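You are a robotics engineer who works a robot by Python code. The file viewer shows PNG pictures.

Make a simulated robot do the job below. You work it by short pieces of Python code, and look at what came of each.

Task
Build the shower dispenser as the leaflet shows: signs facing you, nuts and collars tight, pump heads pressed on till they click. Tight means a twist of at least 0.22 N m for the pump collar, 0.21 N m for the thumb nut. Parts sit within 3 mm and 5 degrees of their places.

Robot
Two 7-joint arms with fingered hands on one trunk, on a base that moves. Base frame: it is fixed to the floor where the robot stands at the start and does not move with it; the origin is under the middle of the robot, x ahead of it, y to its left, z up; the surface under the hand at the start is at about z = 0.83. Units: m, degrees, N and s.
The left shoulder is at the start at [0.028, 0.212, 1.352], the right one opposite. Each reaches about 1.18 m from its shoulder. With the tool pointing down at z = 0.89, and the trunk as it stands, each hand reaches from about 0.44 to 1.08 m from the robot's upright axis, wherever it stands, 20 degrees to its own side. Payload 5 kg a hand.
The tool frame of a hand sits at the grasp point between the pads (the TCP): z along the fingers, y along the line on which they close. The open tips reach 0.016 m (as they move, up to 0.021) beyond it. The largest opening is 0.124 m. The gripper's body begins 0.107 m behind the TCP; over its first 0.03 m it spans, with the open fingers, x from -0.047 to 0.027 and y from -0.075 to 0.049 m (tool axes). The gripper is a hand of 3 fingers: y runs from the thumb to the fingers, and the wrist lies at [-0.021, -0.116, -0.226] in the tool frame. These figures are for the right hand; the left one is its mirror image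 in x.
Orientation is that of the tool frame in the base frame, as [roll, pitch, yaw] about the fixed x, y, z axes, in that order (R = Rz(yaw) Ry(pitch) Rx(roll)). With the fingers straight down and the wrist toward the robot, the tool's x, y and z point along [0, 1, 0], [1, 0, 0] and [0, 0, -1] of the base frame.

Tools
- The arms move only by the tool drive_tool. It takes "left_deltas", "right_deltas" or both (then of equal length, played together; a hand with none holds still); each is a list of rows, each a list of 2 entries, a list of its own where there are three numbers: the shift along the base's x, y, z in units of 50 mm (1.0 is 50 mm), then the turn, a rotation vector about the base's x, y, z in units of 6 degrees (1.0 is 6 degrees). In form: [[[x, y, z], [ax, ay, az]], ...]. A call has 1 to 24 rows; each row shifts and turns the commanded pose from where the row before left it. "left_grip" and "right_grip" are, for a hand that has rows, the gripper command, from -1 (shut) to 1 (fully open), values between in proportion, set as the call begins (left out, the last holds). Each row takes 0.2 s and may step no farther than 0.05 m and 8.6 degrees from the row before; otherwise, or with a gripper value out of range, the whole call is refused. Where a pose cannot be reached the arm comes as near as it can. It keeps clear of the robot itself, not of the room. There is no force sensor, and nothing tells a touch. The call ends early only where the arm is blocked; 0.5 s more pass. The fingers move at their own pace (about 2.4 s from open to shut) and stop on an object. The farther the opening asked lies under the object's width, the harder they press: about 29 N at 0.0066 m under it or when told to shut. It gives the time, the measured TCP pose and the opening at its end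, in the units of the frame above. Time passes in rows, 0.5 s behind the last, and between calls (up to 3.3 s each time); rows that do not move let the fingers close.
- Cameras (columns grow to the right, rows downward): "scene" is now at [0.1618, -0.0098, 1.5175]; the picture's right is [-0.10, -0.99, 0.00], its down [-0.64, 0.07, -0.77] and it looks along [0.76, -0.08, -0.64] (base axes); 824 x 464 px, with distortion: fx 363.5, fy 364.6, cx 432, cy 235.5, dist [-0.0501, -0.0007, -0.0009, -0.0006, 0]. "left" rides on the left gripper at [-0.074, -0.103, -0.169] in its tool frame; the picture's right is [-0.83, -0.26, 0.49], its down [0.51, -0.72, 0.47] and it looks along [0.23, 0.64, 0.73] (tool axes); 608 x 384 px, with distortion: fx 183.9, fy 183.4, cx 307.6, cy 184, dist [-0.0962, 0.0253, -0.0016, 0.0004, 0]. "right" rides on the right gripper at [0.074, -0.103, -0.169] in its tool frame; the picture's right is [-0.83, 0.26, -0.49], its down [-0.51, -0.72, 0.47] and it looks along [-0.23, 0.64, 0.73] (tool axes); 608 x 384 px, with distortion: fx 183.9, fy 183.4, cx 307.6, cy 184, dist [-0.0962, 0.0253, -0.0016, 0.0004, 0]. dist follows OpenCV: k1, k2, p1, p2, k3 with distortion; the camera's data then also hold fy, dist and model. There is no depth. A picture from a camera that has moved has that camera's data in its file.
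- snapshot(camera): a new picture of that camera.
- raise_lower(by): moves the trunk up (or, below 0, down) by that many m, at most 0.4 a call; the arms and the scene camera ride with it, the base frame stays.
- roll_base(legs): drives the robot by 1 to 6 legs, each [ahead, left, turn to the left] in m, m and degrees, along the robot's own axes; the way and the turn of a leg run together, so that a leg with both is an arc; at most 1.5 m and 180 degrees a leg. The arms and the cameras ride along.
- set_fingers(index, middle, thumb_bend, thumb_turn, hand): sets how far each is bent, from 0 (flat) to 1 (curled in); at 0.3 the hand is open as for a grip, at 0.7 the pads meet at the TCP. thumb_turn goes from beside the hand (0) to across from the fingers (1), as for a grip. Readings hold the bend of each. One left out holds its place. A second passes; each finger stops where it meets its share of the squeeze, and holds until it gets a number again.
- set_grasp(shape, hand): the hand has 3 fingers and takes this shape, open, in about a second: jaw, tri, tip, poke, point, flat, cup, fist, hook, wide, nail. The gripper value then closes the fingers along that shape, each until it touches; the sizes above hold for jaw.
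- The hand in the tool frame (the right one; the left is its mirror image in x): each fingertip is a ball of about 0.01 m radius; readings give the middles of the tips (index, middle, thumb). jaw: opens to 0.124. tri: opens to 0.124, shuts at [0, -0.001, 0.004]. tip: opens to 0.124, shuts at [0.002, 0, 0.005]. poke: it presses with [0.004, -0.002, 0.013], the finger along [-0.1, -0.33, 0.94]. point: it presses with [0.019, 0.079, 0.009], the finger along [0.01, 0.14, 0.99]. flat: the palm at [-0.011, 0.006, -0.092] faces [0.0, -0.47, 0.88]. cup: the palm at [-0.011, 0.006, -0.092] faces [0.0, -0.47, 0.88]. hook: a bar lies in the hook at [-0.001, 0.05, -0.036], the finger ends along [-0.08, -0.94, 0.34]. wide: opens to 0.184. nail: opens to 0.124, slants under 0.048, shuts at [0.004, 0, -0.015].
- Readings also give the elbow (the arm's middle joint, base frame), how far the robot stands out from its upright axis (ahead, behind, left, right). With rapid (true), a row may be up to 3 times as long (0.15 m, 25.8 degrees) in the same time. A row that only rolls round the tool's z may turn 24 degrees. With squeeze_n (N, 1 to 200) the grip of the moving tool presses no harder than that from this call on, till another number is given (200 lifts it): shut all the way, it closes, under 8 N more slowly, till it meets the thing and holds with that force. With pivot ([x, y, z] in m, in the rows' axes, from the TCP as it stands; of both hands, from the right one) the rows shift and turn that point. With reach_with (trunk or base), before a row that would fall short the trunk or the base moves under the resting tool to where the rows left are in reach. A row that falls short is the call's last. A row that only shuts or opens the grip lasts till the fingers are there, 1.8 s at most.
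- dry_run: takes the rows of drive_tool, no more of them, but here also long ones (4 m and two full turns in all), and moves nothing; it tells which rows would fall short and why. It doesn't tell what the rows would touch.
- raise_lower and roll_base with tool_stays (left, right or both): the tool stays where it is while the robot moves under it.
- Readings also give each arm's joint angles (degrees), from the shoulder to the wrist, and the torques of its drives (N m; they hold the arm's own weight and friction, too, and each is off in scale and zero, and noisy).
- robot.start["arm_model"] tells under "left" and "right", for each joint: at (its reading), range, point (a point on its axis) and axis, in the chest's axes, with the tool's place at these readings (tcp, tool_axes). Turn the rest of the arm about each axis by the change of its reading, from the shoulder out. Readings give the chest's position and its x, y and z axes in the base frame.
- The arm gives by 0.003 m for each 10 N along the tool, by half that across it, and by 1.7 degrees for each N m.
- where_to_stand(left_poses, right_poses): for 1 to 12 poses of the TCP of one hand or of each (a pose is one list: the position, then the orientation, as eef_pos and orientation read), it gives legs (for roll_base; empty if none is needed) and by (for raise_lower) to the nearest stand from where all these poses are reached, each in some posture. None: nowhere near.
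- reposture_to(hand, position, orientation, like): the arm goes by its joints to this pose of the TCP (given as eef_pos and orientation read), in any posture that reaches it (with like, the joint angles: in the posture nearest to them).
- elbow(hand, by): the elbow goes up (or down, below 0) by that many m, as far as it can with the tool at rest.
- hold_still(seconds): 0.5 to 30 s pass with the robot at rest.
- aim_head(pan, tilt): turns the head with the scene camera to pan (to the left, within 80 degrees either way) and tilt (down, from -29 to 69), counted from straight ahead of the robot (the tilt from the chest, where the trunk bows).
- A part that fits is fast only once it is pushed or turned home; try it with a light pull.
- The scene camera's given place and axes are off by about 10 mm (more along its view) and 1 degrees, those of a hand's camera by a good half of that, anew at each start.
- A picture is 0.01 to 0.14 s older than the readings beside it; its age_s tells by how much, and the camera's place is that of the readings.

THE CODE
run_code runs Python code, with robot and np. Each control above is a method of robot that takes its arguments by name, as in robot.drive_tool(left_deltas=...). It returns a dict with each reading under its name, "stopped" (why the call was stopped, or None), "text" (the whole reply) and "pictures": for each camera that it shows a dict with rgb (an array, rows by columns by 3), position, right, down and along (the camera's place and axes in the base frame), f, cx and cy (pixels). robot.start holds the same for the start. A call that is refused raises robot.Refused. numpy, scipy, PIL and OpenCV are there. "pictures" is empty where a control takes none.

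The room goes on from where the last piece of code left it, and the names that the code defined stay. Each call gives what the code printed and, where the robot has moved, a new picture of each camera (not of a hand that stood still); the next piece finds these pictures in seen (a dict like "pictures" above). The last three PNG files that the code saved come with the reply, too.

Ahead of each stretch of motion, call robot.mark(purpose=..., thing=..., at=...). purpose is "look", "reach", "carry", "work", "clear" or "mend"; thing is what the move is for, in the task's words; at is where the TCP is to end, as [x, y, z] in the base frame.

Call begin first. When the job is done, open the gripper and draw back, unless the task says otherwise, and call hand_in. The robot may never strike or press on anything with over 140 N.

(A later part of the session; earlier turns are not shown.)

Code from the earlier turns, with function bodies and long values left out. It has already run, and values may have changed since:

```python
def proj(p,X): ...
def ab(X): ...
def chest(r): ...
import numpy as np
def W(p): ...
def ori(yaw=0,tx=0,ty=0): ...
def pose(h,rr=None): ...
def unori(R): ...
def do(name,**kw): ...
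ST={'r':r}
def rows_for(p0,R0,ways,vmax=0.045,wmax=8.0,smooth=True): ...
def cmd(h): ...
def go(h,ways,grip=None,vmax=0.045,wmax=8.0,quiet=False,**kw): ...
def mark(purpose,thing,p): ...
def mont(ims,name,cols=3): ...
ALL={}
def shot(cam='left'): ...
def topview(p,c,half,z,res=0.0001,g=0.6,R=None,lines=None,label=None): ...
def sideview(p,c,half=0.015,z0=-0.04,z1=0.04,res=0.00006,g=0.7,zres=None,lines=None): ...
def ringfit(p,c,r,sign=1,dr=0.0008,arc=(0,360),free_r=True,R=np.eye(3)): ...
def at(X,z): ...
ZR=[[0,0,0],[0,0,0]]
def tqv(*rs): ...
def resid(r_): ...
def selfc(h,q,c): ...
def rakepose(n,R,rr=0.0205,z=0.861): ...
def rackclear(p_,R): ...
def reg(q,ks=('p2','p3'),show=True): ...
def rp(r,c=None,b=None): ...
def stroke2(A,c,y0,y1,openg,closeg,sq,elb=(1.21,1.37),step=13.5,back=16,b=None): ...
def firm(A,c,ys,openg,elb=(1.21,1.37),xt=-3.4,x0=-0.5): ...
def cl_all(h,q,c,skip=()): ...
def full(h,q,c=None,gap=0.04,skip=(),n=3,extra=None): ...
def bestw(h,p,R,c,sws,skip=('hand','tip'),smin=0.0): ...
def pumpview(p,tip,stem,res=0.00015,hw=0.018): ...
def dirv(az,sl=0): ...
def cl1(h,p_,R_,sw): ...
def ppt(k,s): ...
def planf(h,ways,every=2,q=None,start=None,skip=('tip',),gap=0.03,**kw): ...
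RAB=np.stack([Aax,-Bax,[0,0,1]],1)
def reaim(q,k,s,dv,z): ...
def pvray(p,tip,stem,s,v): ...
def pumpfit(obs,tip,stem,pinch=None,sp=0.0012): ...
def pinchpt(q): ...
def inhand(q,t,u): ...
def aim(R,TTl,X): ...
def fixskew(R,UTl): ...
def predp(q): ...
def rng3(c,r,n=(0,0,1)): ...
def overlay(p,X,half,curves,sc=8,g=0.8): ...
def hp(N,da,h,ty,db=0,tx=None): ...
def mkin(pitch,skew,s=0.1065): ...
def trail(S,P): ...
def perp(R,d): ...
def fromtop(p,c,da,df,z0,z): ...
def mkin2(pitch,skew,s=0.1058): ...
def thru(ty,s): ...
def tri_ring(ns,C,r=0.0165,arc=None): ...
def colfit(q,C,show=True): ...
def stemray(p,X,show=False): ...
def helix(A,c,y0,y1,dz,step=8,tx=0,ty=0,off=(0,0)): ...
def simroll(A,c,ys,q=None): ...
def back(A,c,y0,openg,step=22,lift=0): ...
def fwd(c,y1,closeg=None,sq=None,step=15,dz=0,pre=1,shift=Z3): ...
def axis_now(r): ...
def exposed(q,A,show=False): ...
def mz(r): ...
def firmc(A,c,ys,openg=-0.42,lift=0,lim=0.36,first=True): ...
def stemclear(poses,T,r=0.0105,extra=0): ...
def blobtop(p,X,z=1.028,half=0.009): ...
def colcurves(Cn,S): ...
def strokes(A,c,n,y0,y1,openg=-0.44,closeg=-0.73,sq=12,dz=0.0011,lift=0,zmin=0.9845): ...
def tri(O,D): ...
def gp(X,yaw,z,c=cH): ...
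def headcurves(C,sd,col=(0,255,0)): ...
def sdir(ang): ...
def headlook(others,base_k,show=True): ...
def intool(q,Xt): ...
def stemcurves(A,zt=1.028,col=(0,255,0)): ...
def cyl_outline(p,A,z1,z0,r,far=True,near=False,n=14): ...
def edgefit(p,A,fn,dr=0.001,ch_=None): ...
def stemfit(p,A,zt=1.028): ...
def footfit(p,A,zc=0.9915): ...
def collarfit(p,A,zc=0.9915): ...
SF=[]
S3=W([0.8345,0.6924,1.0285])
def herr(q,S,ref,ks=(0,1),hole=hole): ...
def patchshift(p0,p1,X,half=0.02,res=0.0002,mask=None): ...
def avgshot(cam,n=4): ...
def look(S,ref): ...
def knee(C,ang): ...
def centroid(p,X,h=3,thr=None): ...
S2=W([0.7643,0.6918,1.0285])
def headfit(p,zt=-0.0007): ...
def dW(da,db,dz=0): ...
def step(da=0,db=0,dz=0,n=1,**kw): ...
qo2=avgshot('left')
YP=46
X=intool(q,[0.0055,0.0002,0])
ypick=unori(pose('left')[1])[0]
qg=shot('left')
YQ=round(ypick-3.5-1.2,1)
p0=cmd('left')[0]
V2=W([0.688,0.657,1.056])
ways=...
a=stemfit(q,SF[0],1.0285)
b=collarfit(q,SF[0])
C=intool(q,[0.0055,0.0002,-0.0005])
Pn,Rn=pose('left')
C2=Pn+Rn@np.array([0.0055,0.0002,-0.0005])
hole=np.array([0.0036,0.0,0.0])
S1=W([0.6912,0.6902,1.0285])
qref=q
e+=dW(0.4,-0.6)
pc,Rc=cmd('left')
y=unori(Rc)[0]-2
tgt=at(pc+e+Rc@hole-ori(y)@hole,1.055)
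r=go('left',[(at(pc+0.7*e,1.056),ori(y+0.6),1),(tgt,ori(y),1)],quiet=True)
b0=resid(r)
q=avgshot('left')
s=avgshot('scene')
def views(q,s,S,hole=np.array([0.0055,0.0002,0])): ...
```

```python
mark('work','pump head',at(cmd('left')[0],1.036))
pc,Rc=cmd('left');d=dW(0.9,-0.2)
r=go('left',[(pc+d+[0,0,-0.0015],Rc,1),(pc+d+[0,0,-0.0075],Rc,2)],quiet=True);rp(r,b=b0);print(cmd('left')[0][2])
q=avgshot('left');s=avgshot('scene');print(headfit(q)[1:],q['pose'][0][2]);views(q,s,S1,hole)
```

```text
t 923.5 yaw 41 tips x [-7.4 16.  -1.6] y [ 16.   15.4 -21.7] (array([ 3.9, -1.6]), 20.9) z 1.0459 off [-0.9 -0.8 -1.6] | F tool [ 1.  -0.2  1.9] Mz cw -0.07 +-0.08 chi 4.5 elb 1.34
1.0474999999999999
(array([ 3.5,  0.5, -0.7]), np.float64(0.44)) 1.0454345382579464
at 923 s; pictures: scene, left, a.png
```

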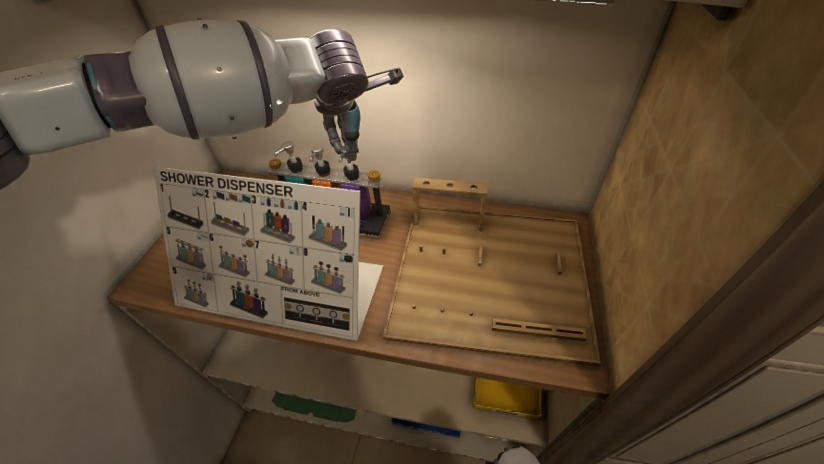

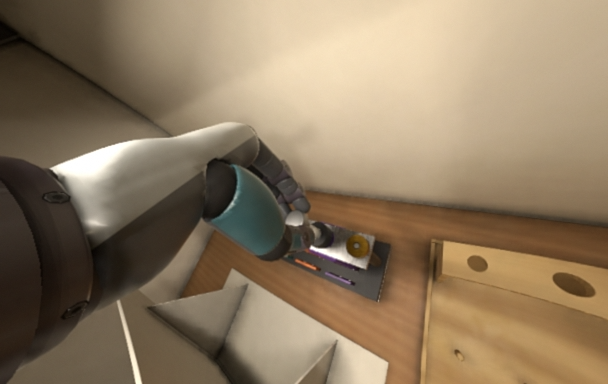

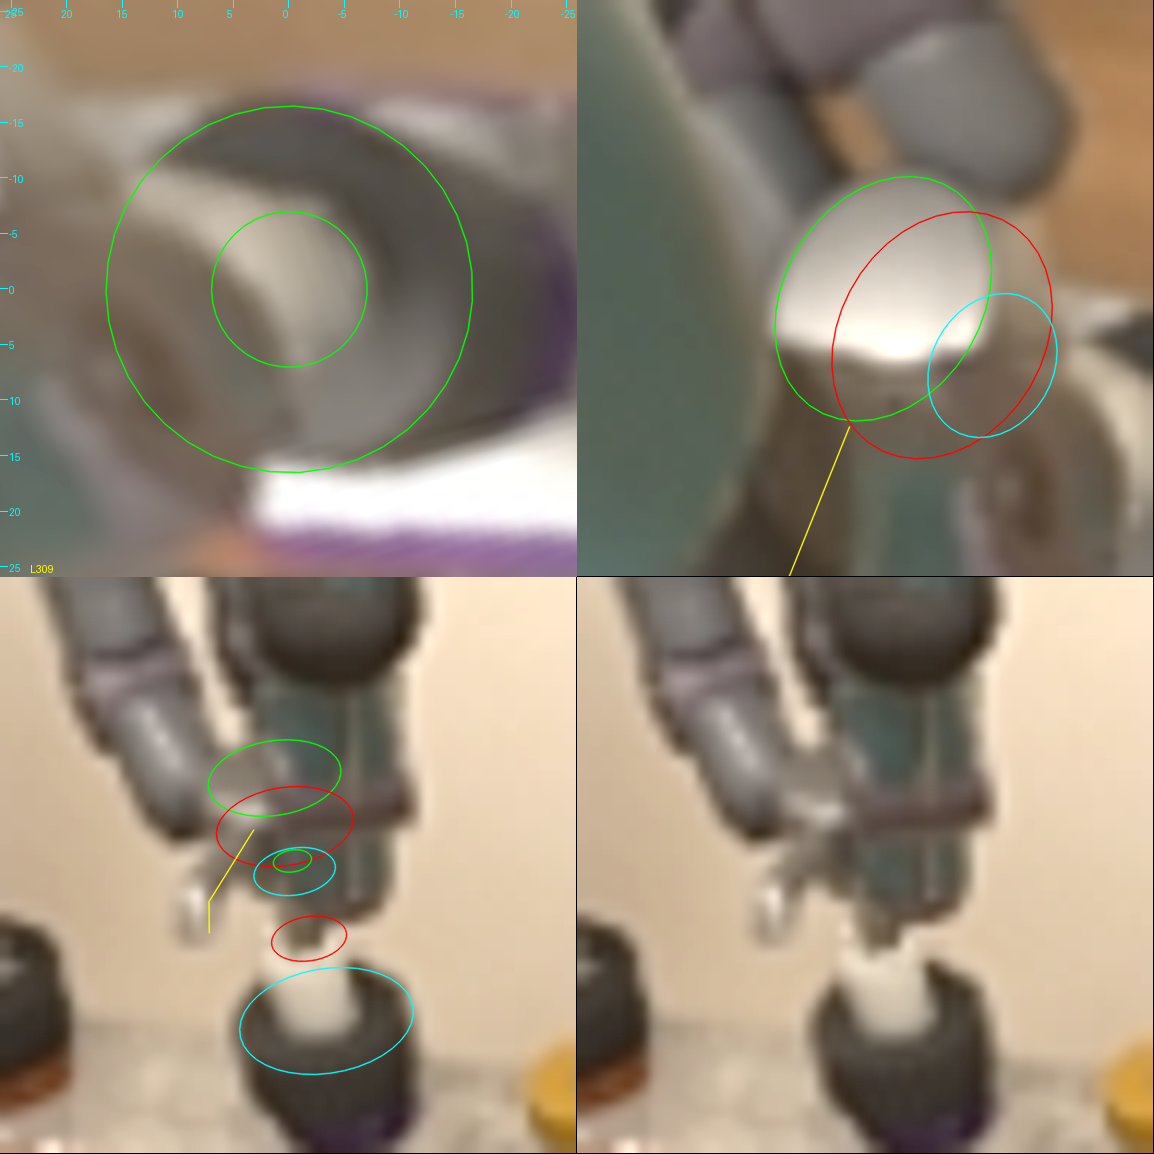

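```python
pc,Rc=cmd('left');cP=np.array([0.0038,0.0,0.0045]);y=unori(Rc)[0]+1.5;P=pc+Rc@cP-ori(y)@cP+dW(-0.3,0)
r=go('left',[(at(P,1.0445),ori(y),2),(at(P,1.029),ori(y),6)],grip=-0.88,squeeze_n=26,quiet=True);rp(r,b=b0)
q=avgshot('left');s=avgshot('scene');print(headfit(q)[1:],q['pose'][0][2]);views(q,s,S1,hole)
```

```text
t 925.5 yaw 42 tips x [-8.9 16.  -1. ] y [ 14.6  15.4 -19.5] (array([ 4. , -0.4]), 19.8) z 1.0380 off [-3.  -1.1  9. ] | F tool [ 1.  -1.6 17.4] Mz cw 0.04 +-0.08 chi 3.0 elb 1.34
(array([ 4.5,  1.7, -0.7]), np.float64(0.43)) 1.0368732460366512
at 926 s; pictures: scene, left, a.png
```

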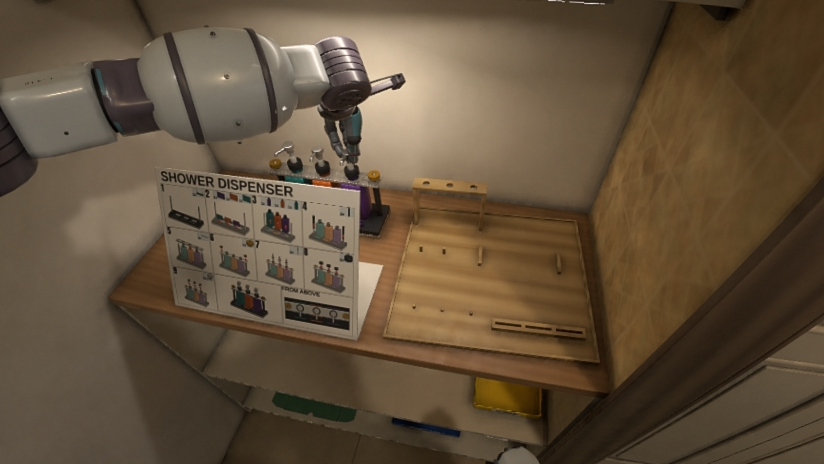

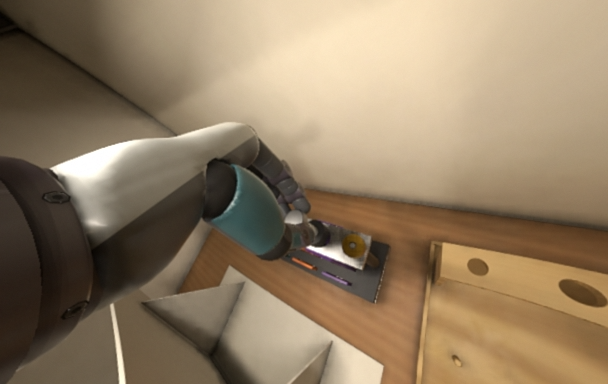

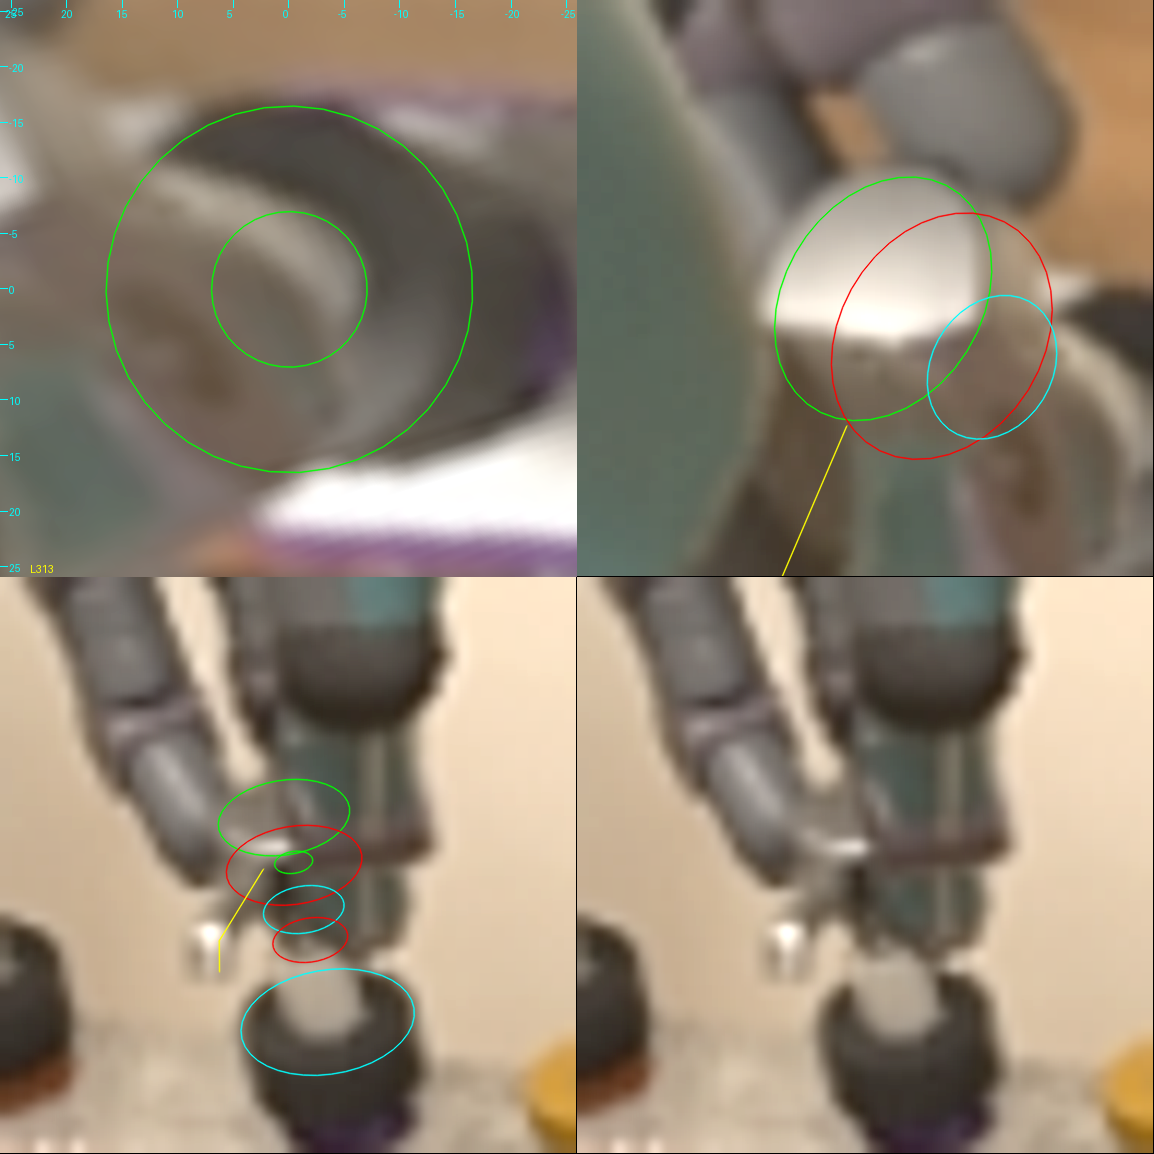

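```python
pc,Rc=cmd('left');y=unori(Rc)[0]+3;P=pc+Rc@cP-ori(y)@cP
r=go('left',[(at(P,1.0385),ori(y),2)],quiet=True);rp(r,b=b0)
mark('clear','pump head',at(cmd('left')[0],1.065))
r=do('drive_tool',left_deltas=[ZR],left_grip=-0.44);rp(r,b=b0);qo1=avgshot('left');s=avgshot('scene')
mont([sideview(ALL[n],at(S,1.02),half=0.025,z0=-0.045,z1=0.04,res=0.00012,zres=0.00012) for n,S in ((qo2['name'],S2),(qo1['name'],S1))]+[overlay(s,at(S1,1.025),24,headcurves(at(S1,1.038),sdir(-1))+stemcurves(S1,1.0285)[2:],sc=14)],'a.png',3)
ch=chest(ST['r'])
for yaw in (5,15,25,45):
    for tx in (0,-5,-10):
        print(yaw,tx,[[cl1('left',at(S3,z),ori(yaw,tx),sw) for sw in (85,95)] for z in (1.04,1.066,1.075)])
```

```text
t 926.4 yaw 45 tips x [-8.9 16.  -1. ] y [ 14.6  15.4 -19.5] (array([ 4. , -0.4]), 19.8) z 1.0380 off [-1.7 -1.8 -0.5] | F tool [ 1.1 -0.8  1.2] Mz cw -0.06 +-0.08 chi 1.2 elb 1.33
t 927.9 yaw 45 tips x [-8.7 16.3  0.6] y [ 27.8  27.7 -29.1] (array([3.7, 0.6]), 29.9) z 1.0377 off [-2.7 -1.2 -0.8] | F tool [ 0.4 -0.4 -1.2] Mz cw -0.06 +-0.08 chi 0.5 elb 1.33
5 0 [[36, 35], [10, 9], [1, 1]]
5 -5 [[48, 47], [24, 22], [15, 14]]
5 -10 [[65, 64], [41, 41], [33, 33]]
15 0 [[33, 33], [8, 7], [0, -2]]
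15 -5 [[47, 46], [21, 22], [14, 14]]
15 -10 [[64, 64], [41, 41], [33, 33]]
25 0 [[32, 32], [6, 6], [-2, -2]]
25 -5 [[45, 45], [20, 20], [11, 12]]
25 -10 [[62, 62], [38, 39], [30, 31]]
45 0 [[31, 31], [5, 5], [-4, -4]]
45 -5 [[42, 42], [16, 16], [7, 7]]
45 -10 [[56, 56], [30, 31], [21, 22]]
at 928 s; pictures: scene, left
```

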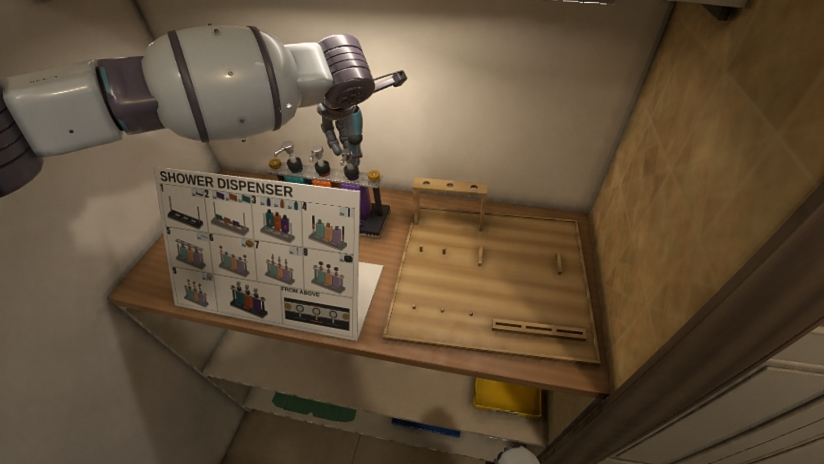

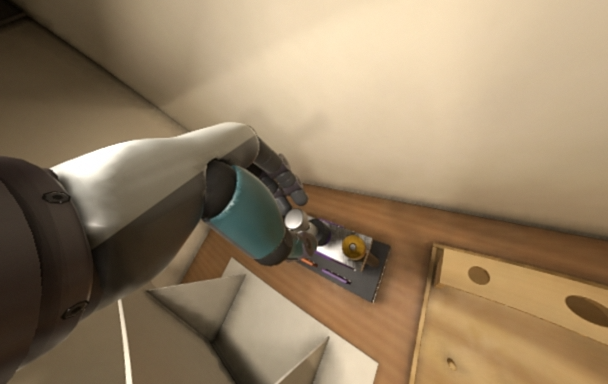

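```python
HS=[at(S1,1.0385),at(S2,1.0385),at(S3,1.0415)];ANG=[-1,-1,-28]
def headclear(poses,T,r=0.0105,skipz=0.003):
    o=[]
    for p_,R_ in poses:
        P=p_+np.array(T)@R_.T-[0,0,skipz];m=9
        for C,an in zip(HS,ANG):
            for x in P:
                d=x-C;m=min(m,np.hypot(max(0,np.hypot(*d[:2])-0.0125),max(0,d[2]))-r)
                t=np.clip((d+[0,0,0.003])@sdir(an),0,0.036);m=min(m,np.linalg.norm(d+[0,0,0.003]-t*sdir(an))-0.003-r)
        o.append(round(m*1000))
    return o
ims=[overlay(s,at(S3,1.03),20,headcurves(at(S3,1.041),sdir(a_))+stemcurves(S3,1.0285)[2:],sc=12) for a_ in (-22,-27,-32)]+[overlay(s,at(S1,1.025),20,headcurves(at(S1,1.038),sdir(-1))+stemcurves(S1,1.0285)[2:],sc=12),overlay(s,at(S2,1.025),20,headcurves(at(S2,1.038),sdir(-1))+stemcurves(S2,1.0285)[2:],sc=12)]
mont(ims,'b.png',3)
p0,R0=cmd('left');cG=np.array([0.0048,0.0005,0.0045]);A3=S3+dW(2.5,1.0);Y3=19
ways=[(at(p0,1.056),ori(44,-2),1),(at(p0,1.070),ori(40,-8),2),(at(0.5*(p0+A3),1.072),ori(30,-9)),(at(A3-ori(Y3)@cG,1.071),ori(Y3+2,-8)),(at(A3-ori(Y3)@cG,1.060),ori(Y3,-2),2)]
q_=planf('left',ways,every=1);rows,poses=rows_for(p0,R0,ways);print(headclear(poses,r['left_fingertips']))
```

```text
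0 [0.691 0.692 1.056] [44. -2.  0.] sw 95 j6 31 [(0.019, 'upshelf', 'drum'), (0.025, 'upshelf', 'neck')]
1 [0.691 0.692 1.063] [42. -5.  0.] sw 96 j6 31 [(0.019, 'upshelf', 'drum'), (0.031, 'upshelf', 'neck')]
2 [0.691 0.692 1.07 ] [40. -8. -0.] sw 96 j6 31 [(0.023, 'upshelf', 'drum'), (0.04, 'upshelf', 'neck')]
3 [0.727 0.693 1.071] [35. -8.  0.] sw 96 j6 38 [(0.026, 'upshelf', 'drum'), (0.048, 'upshelf', 'neck')]
4 [0.764 0.693 1.072] [30. -9. -0.] sw 97 j4 43 [(0.029, 'upshelf', 'drum'), (0.055, 'upshelf', 'neck')]
5 [0.798 0.694 1.072] [25. -8. -0.] sw 97 j4 45 [(0.028, 'upshelf', 'drum'), (0.056, 'upshelf', 'neck')]
6 [0.832 0.694 1.071] [21. -8.  0.] sw 97 j3 47 [(0.027, 'upshelf', 'drum'), (0.056, 'upshelf', 'neck')]
7 [0.832 0.694 1.066] [20. -5. -0.] sw 97 j3 46 [(0.02, 'upshelf', 'drum'), (0.046, 'upshelf', 'neck')]
8 [0.832 0.694 1.06 ] [19. -2.  0.] sw 97 j3 46 [(0.017, 'upshelf', 'drum'), (0.036, 'upshelf', 'neck')]
rows 9 worst (0.017, 'upshelf', 'drum')
[8, 11, 15, 16, 15, 17, 13, 10, 8]
at 928 s; pictures: b.png
```

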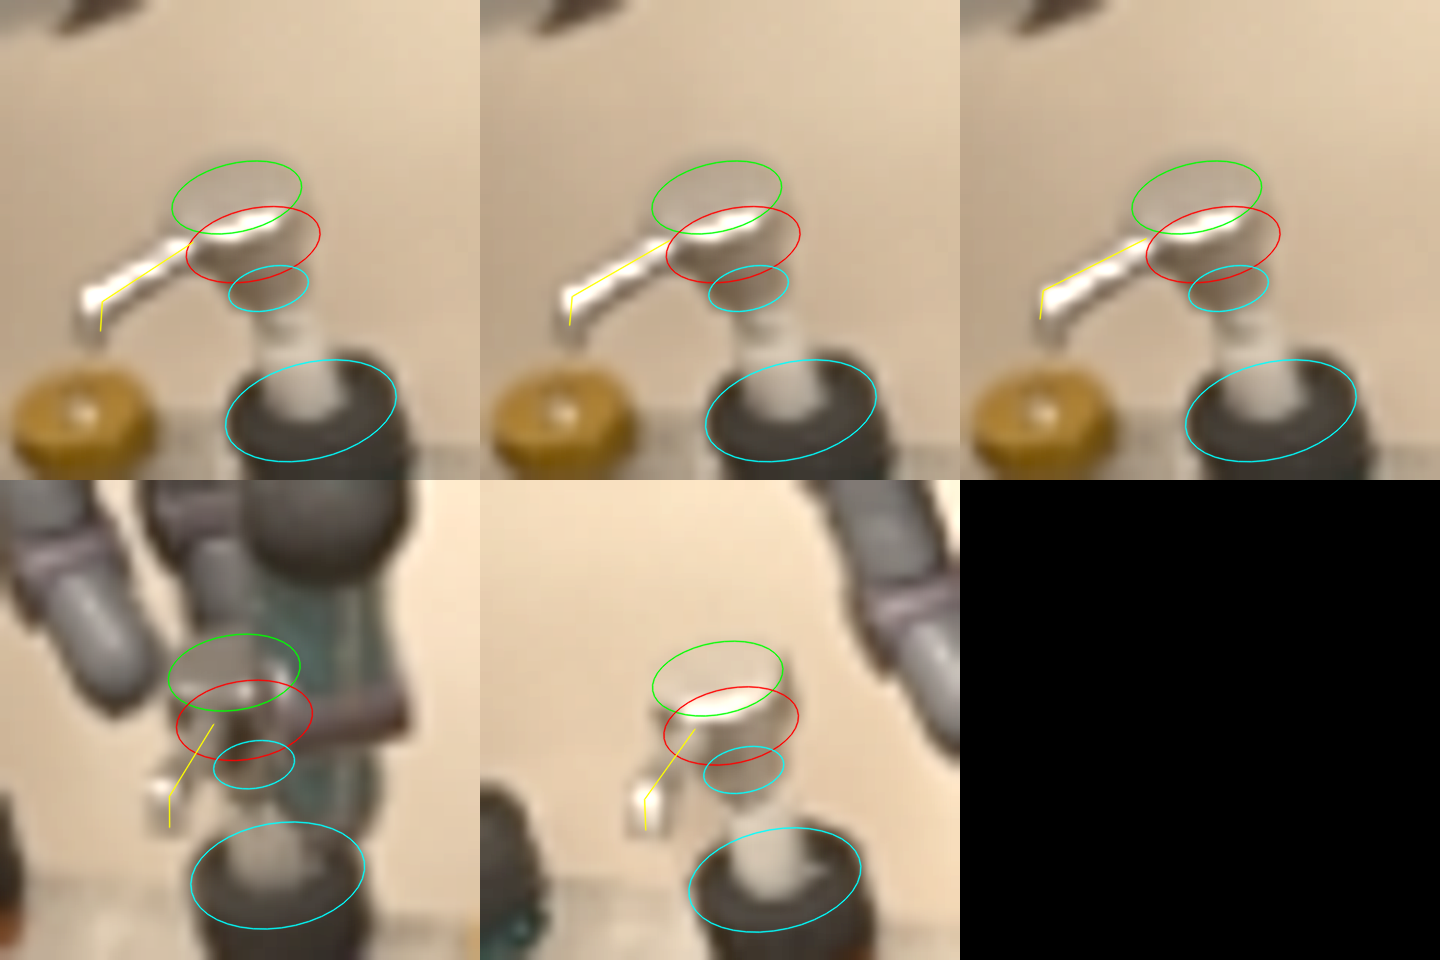

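```python
Y3=20
ways=[(at(p0,1.056),ori(44,-2),1),(at(p0,1.070),ori(40,-8),2),(at(0.5*(p0+A3),1.072),ori(30,-9)),(at(A3-ori(Y3)@cG,1.071),ori(Y3+2,-8)),(at(A3-ori(Y3)@cG,1.061),ori(Y3,-2),2)]
mark('mend','pump head',at(A3,1.04))
r=go('left',ways);rp(r);q=avgshot('left');s=avgshot('scene')
c3,r_,sc=ringfit(q,at(S3,1.041),0.0117,sign=-1,dr=0.001,free_r=False);print(ab(c3).round(4),sc,(ab(c3-q['pose'][0])*1000).round(1),(ori(Y3).T@(c3-q['pose'][0])*1000).round(1))
ims=[overlay(q,c3,30,headcurves(c3,sdir(-26)),sc=10)]
for S in (S2,S1):
    c_,r_,sc=ringfit(q,at(S,1.038),0.0117,sign=-1,dr=0.001,free_r=False);print(ab(c_).round(4),sc)
    ims.append(topview(q,c_+dW(0,-15),(0.022,0.034),1.0355,res=0.0001,R=RAB,lines=[[at(c_,1.0355),at(c_+sdir(-1)*0.04,1.0355)]]))
mont(ims,'a.png',3)
```

```text
t 930.2 stop None | left tcp [0.8302 0.6949 1.0597] ori [20.8 -2.8  0. ] gap 0.0363 sw 98 q [ 105.7   60.2 -101.6   93.4   54.8  -57.9   63.8] tq [36.01, -3.62, 21.06, 0.3, -1.06, 0.14, 0.41] (0.022, 'upshelf', 'wrist')
   err mm [-2.2  0.3 -1.3] deg [-0.75  0.28  0.8 ]
t 930.2 yaw 21 tips x [-9.3 15.8  0.1] y [ 26.5  27.5 -28.2] (array([4.3, 0.7]), 29.2) z 1.0597 off [-2.2  0.3 -1.3] | F tool [ 0.1 -0.   0.7] Mz cw -0.05 +-0.08 chi 1.8 elb 1.35
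[0.8335 0.692  1.041 ] 0.3254409671632875 [  4.3  -1.3 -18.7] [ 4.4  0.2 18.7]
[0.7627 0.6909 1.038 ] 0.5164916388981068
[0.6907 0.6897 1.038 ] 0.6087214480214931
at 930 s; pictures: scene, left, a.png
```

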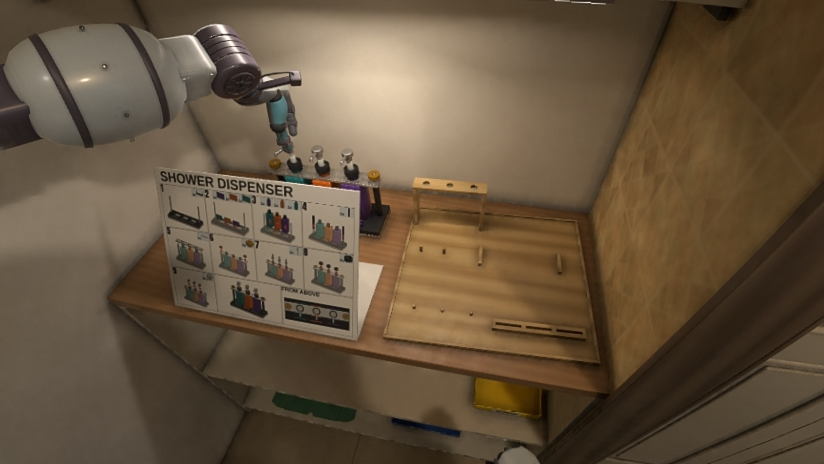

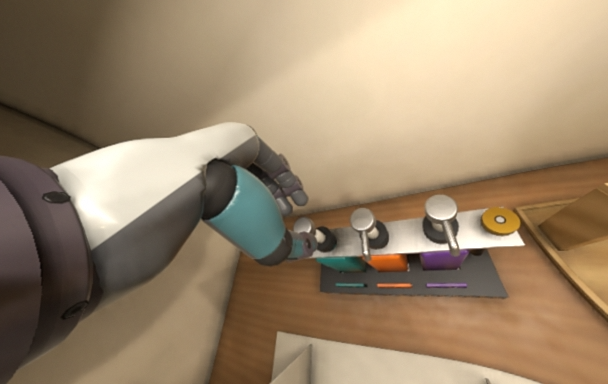

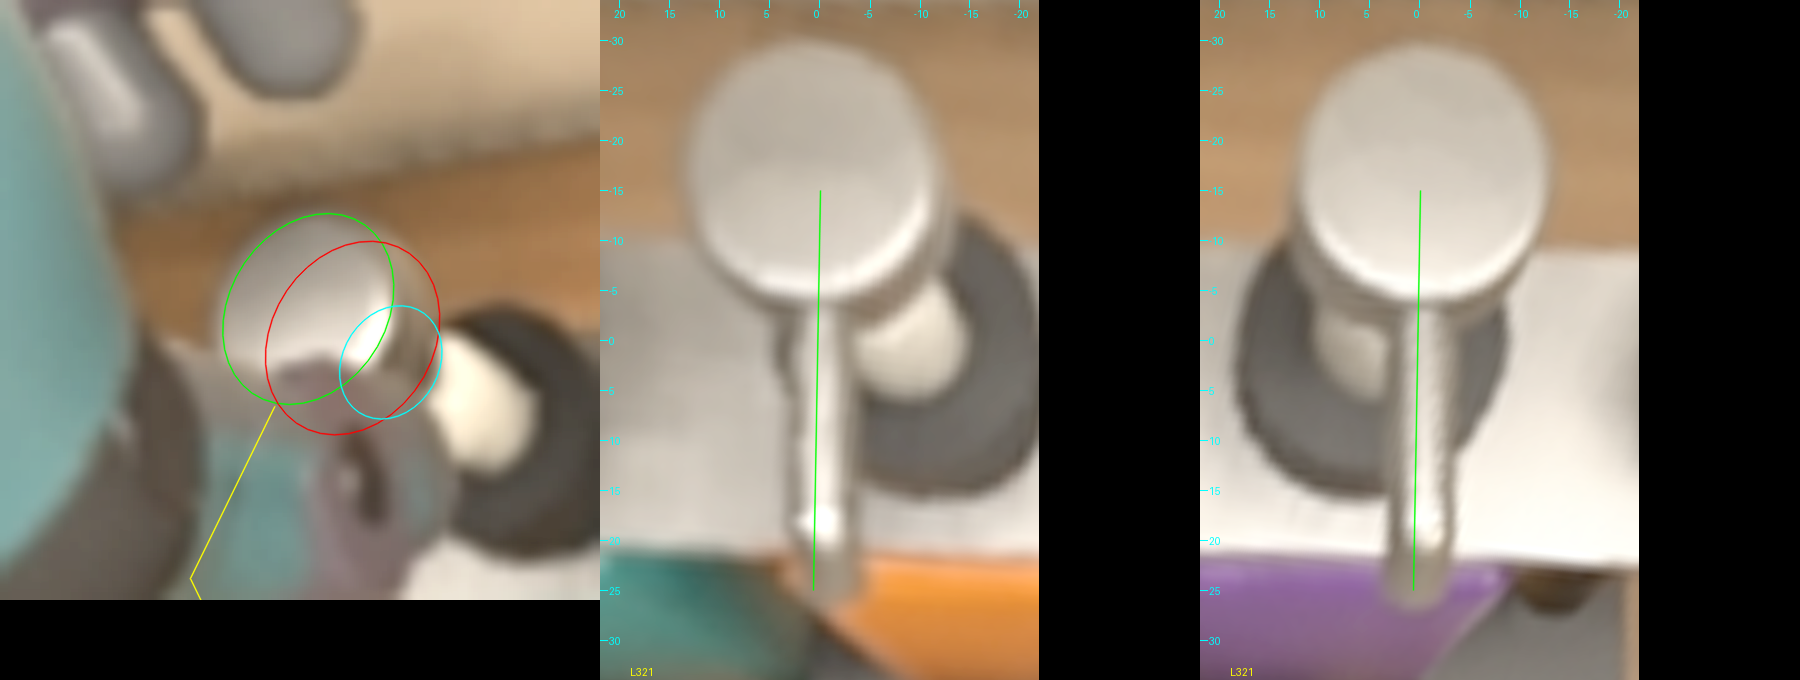

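```python
pc,Rc=cmd('left')
r=go('left',[(at(pc,1.0435),ori(Y3),2)],quiet=True);rp(r);b0=resid(r);q=avgshot('left');zt=q['pose'][0][2]-1.041;print(zt,headfit(q,zt)[1:])
C=intool(q,[0.0048,0.0005,zt]);mont([overlay(q,C,30,headcurves(C,sdir(-26)),sc=10),overlay(q,C,30,[],sc=10)],'a.png',2)
```

```text
t 931.1 yaw 21 tips x [-9.3 15.8  0.1] y [ 26.5  27.5 -28.2] (array([4.3, 0.7]), 29.2) z 1.0419 off [-0.9 -1.1 -1.6] | F tool [-0.4  0.5  0.2] Mz cw -0.15 +-0.08 chi 6.8 elb 1.35
0.0003749301607054445 (array([ 3.5, -1.4,  0.4]), np.float64(0.34))
at 931 s; pictures: scene, left, a.png
```

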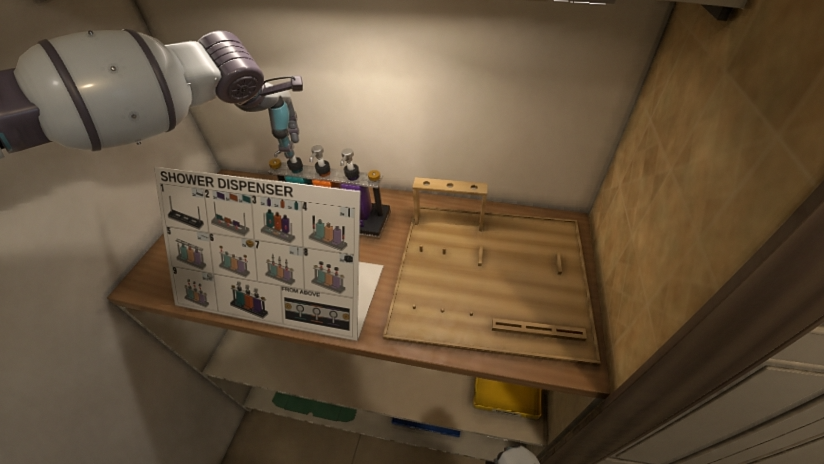

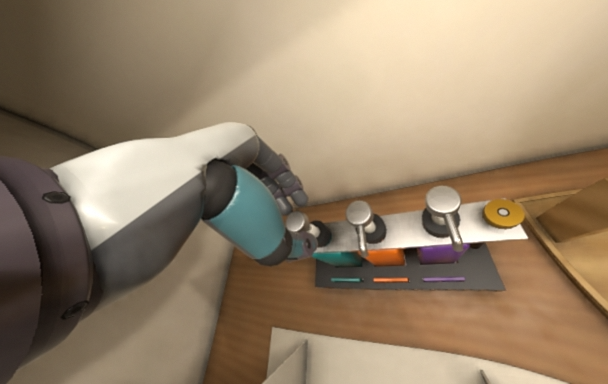

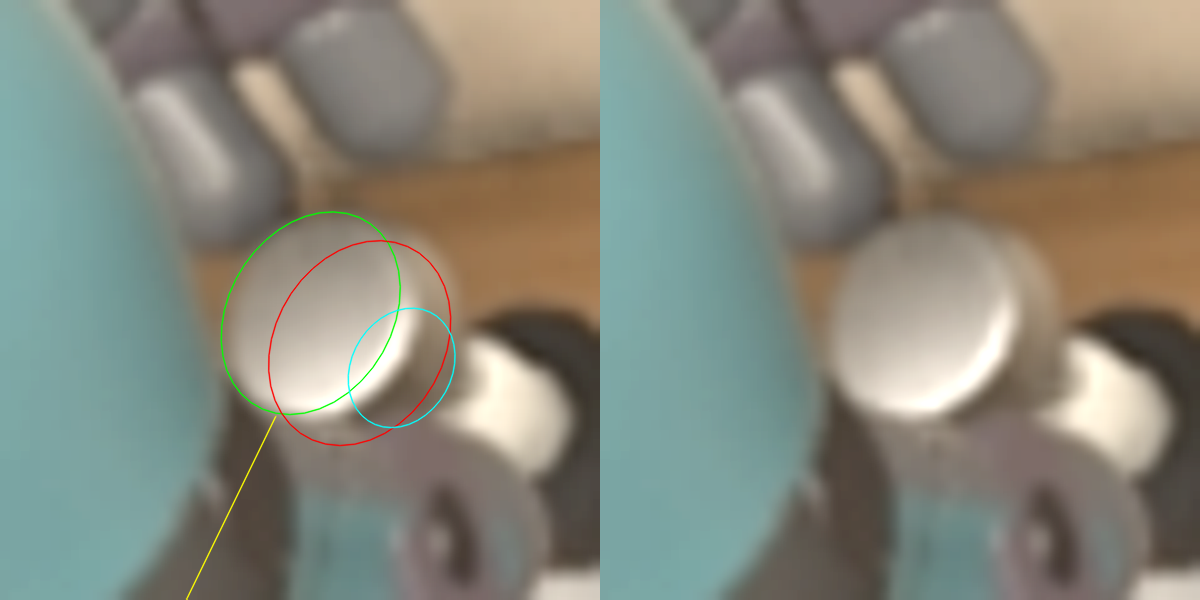

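```python
pc,Rc=cmd('left');cG=np.array([0.0045,0.0,0.0045])
r=go('left',[(pc+Rc@np.array([-0.0007,-0.0007,0.0005]),Rc,1)],grip=-0.88,squeeze_n=26,quiet=True)
r=do('drive_tool',left_deltas=[ZR],left_grip=-0.88,squeeze_n=26);rp(r,b=b0)
r=fwd(cG,45,step=8.5,pre=0);rp(r);b0=resid(r);print(unori(pose('left')[1]))
q=avgshot('left');s=avgshot('scene');print(headfit(q)[1:],q['pose'][0][2])
mont([overlay(s,at(S3,1.03),20,headcurves(at(S3,1.041),sdir(-1))+stemcurves(S3,1.0285)[2:],sc=14),overlay(s,at(S3,1.03),20,[],sc=14),overlay(s,at(S2,1.025),20,headcurves(at(S2,1.038),sdir(-1))+stemcurves(S2,1.0285)[2:],sc=14)],'b.png',3)
```

```text
t 932.3 yaw 21 tips x [-8.7 15.4 -1.3] y [ 14.8  17.9 -19.1] (array([5.4, 0.1]), 20.4) z 1.0409 off [-2.8 -3.5 -2.1] | F tool [0.1 0.2 0.4] Mz cw 0.07 +-0.08 chi 1.6 elb 1.35
t 933.4 yaw 46 tips x [-8.7 15.4 -0.2] y [ 14.8  17.9 -18.2] (array([5.3, 0.8]), 19.8) z 1.0425 off [-2.  -1.3 -0.5] | F tool [ 0.1 -0.7 -1.8] Mz cw -0.03 +-0.08 chi 1.3 elb 1.35
[45.5028 -0.4     0.4   ]
(array([ 6.6,  1.7, -0.7]), np.float64(0.31)) 1.041282781100115
at 933 s; pictures: scene, left, b.png
```

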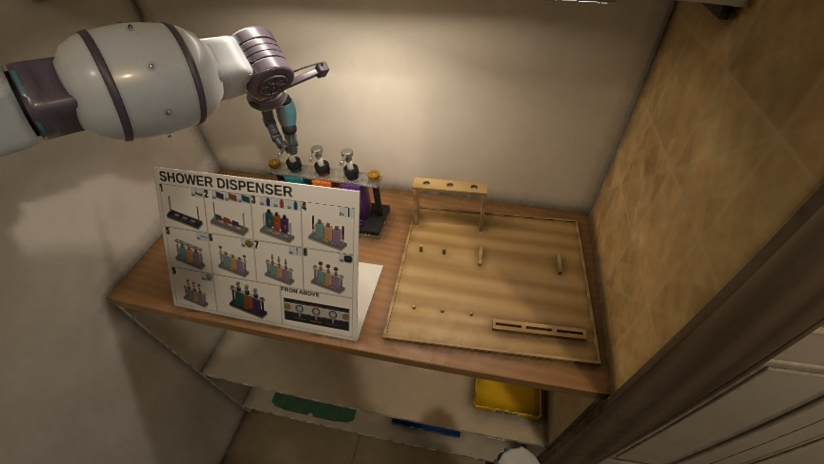

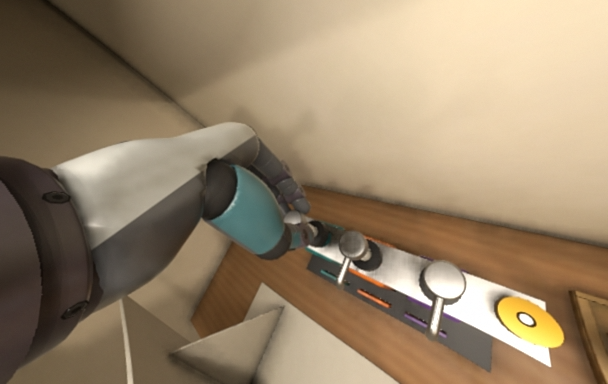

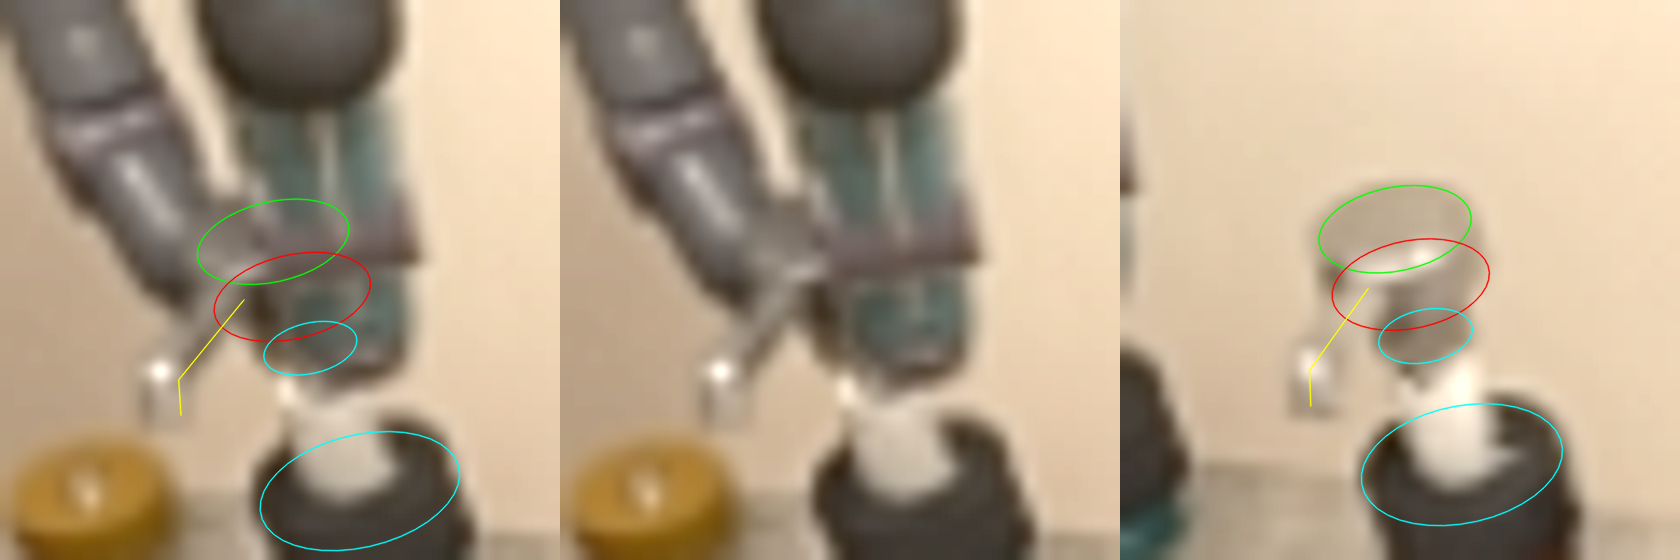

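```python
mark('work','pump head',at(cmd('left')[0],1.037))
pc,Rc=cmd('left');y=unori(Rc)[0]+2.5;P=pc+Rc@cG-ori(y)@cG+dW(-0.5,0.5)
r=go('left',[(at(P,1.040),ori(y),1)],quiet=True);rp(r,b=b0);qs=[shot('left')]
for i in range(4):
    r=step(0,0,-2.6,1);qs.append(shot('left'))
for p in qs:
    c_,r_,sc=ringfit(p,at(S1,1.038),0.0117,sign=-1,dr=0.001,free_r=False);n_,rn,sn=ringfit(p,W([0.6355,0.688,0.985]),0.0033,sign=-1,dr=0.0008,free_r=False)
    print(p['name'],'%.4f'%p['pose'][0][2],np.ravel(proj(p,c_)).round(2),np.ravel(proj(p,n_)).round(2),headfit(p)[1])
q=avgshot('left');s=avgshot('scene')
mont([overlay(s,at(S3,1.03),20,headcurves(at(S3,1.038),sdir(-1))+stemcurves(S3,1.0285)[2:],sc=14),overlay(s,at(S3,1.03),20,[],sc=14),overlay(s,at(S2,1.025),20,headcurves(at(S2,1.038),sdir(-1))+stemcurves(S2,1.0285)[2:],sc=14)],'c.png',3)
```

```text
t 934.2 yaw 48 tips x [-7.6 15.4 -0.2] y [ 14.9  17.9 -18.2] (array([6. , 0.6]), 19.7) z 1.0401 off [-1.8 -1.9  0.1] | F tool [-0.4  0.4  6. ] Mz cw -0.02 +-0.08 chi 1.9 elb 1.34
t 934.9 yaw 48 tips x [-8.1 15.4 -0.2] y [ 13.4  17.9 -18.2] (array([6.6, 0.3]), 19.7) z 1.0407 off [-2.5 -0.9  3.3] | F tool [-0.2  0.6  9.2] Mz cw 0.16 +-0.08 chi 1.9 elb 1.35
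   cmd z 1.0374 [48.  -0.8 -0. ] None
t 935.4 yaw 48 tips x [-8.1 15.4 -0.2] y [ 13.4  17.9 -18.2] (array([6.6, 0.3]), 19.7) z 1.0378 off [-2.4 -1.1  3. ] | F tool [ 0.4 -1.6  9.1] Mz cw -0.04 +-0.08 chi 0.7 elb 1.34
   cmd z 1.0348 [48.  -0.8 -0. ] None
t 935.8 yaw 48 tips x [-8.1 15.4 -0.2] y [ 13.4  17.9 -18.2] (array([6.6, 0.3]), 19.7) z 1.0375 off [-2.3 -1.1  5.3] | F tool [ 0.1  0.1 13.6] Mz cw 0.00 +-0.08 chi 0.7 elb 1.34
   cmd z 1.0322 [48.  -0.9  0.1] None
t 936.4 yaw 48 tips x [-8.1 15.4 -0.2] y [ 13.4  17.9 -18.2] (array([6.6, 0.3]), 19.7) z 1.0377 off [-2.7 -1.7  8.1] | F tool [ 0.2 -0.2 18. ] Mz cw 0.03 +-0.08 chi 1.2 elb 1.34
   cmd z 1.0296 [48.1 -0.9  0.3] None
L330 1.0402 [439.19 286.01] [525.13 330.72] [ 6.2  1.8 -0.7]
L331 1.0397 [438.33 287.24] [525.09 332.53] [ 6.8  2.1 -0.7]
L332 1.0365 [438.69 286.74] [526.88 332.8 ] [ 6.8  2.3 -0.7]
L333 1.0361 [439.02 286.86] [527.75 333.26] [ 6.7  2.3 -0.7]
L334 1.0357 [438.8  286.62] [527.72 333.32] [ 6.8  2.5 -0.7]
at 936 s; pictures: scene, left, c.png
```

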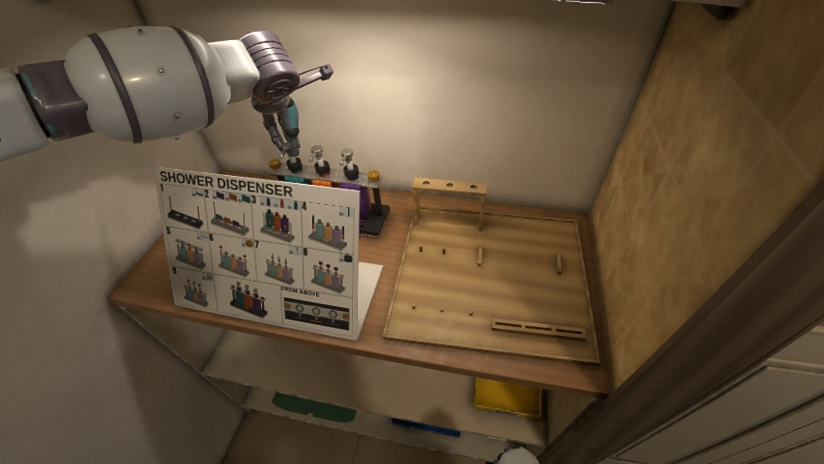

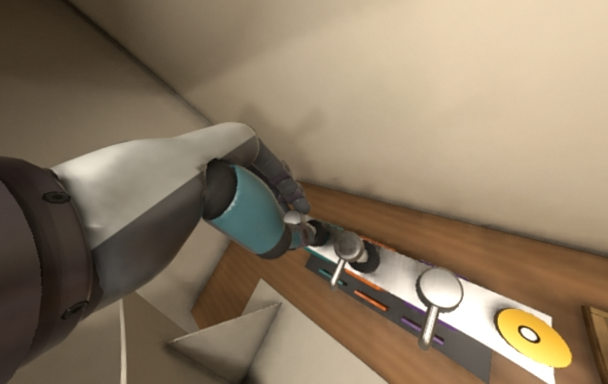

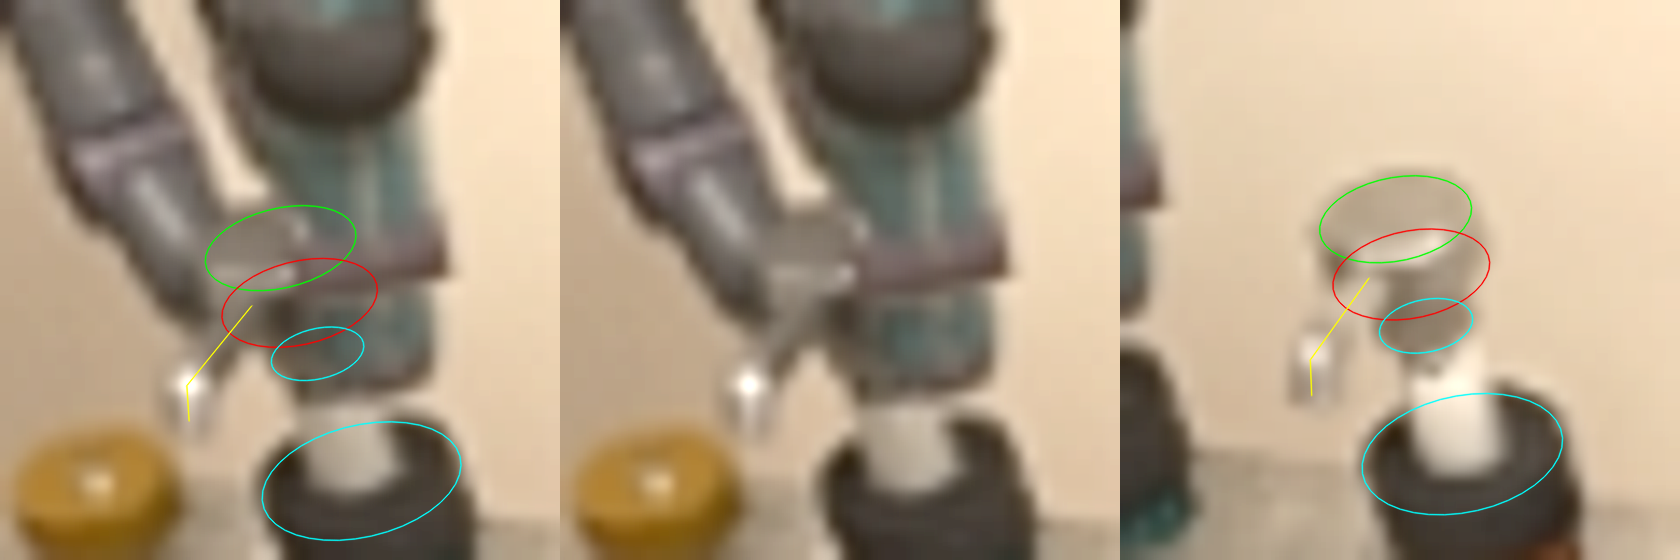

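```python
r=step(0,0,9,2)
mark('clear','pump head',at(cmd('left')[0],1.075))
r=do('drive_tool',left_deltas=[ZR],left_grip=-0.44);rp(r,b=b0);qo3=avgshot('left')
ch=chest(ST['r']);HS=[at(S1,1.0385),at(S2,1.0385),at(S3,1.0385)];ANG=[-1,-1,-1]
for yaw in (20,35,45):
    for tx in (-10,-15):
        print(yaw,tx,[[cl1('left',at(S,z),ori(yaw,tx),97) for S in (S3,S2,S1)] for z in (1.045,1.075)])
p0,R0=cmd('left')
ways=[(at(p0,1.057),ori(46,-2),1),(at(p0,1.075),ori(35,-12),2)]
q_=planf('left',ways,every=1);rows,poses=rows_for(p0,R0,ways);print(headclear(poses,r['left_fingertips']))
mont([sideview(ALL[n],at(S,1.02),half=0.025,z0=-0.045,z1=0.04,res=0.00012,zres=0.00012) for n,S in ((qo3['name'],S3),(qo2['name'],S2),(qo1['name'],S1))],'b.png',3)
```

```text
t 937.8 yaw 48 tips x [-9.1 15.4  0.2] y [ 13.5  17.9 -18.9] (array([5.9, 0.3]), 20.0) z 1.0375 off [-3.4 -1.1 -1.1] | F tool [-0.6  0.6  3.8] Mz cw 0.03 +-0.08 chi 1.1 elb 1.34
   cmd z 1.0386 [48.1 -0.7  0.2] None
t 939.2 yaw 48 tips x [-9.1 14.6  0.4] y [ 26.9  28.7 -28.8] (array([4.8, 0.6]), 29.7) z 1.0359 off [-2.3 -1.4 -2.7] | F tool [-0.2  0.9  2.1] Mz cw -0.02 +-0.08 chi 2.5 elb 1.34
20 -10 [[59, 61, 63], [32, 35, 37]]
20 -15 [[76, 76, 75], [55, 57, 60]]
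35 -10 [[55, 56, 57], [27, 29, 30]]
35 -15 [[75, 76, 78], [48, 49, 52]]
45 -10 [[51, 51, 52], [22, 23, 23]]
45 -15 [[69, 70, 69], [41, 42, 43]]
0 [0.832 0.696 1.057] [46. -2.  0.] sw 98 j6 39 [(0.018, 'upshelf', 'drum'), (0.023, 'upshelf', 'neck')]
1 [0.832 0.696 1.066] [41. -7.  0.] sw 98 j6 43 [(0.022, 'upshelf', 'drum'), (0.037, 'upshelf', 'neck')]
2 [0.832 0.696 1.075] [ 35. -12.  -0.] sw 98 j3 45 [(0.033, 'upshelf', 'drum'), (0.058, 'upshelf', 'neck')]
rows 3 worst (0.018, 'upshelf', 'drum')
[9, 13, 17]
at 939 s; pictures: scene, left, b.png
```

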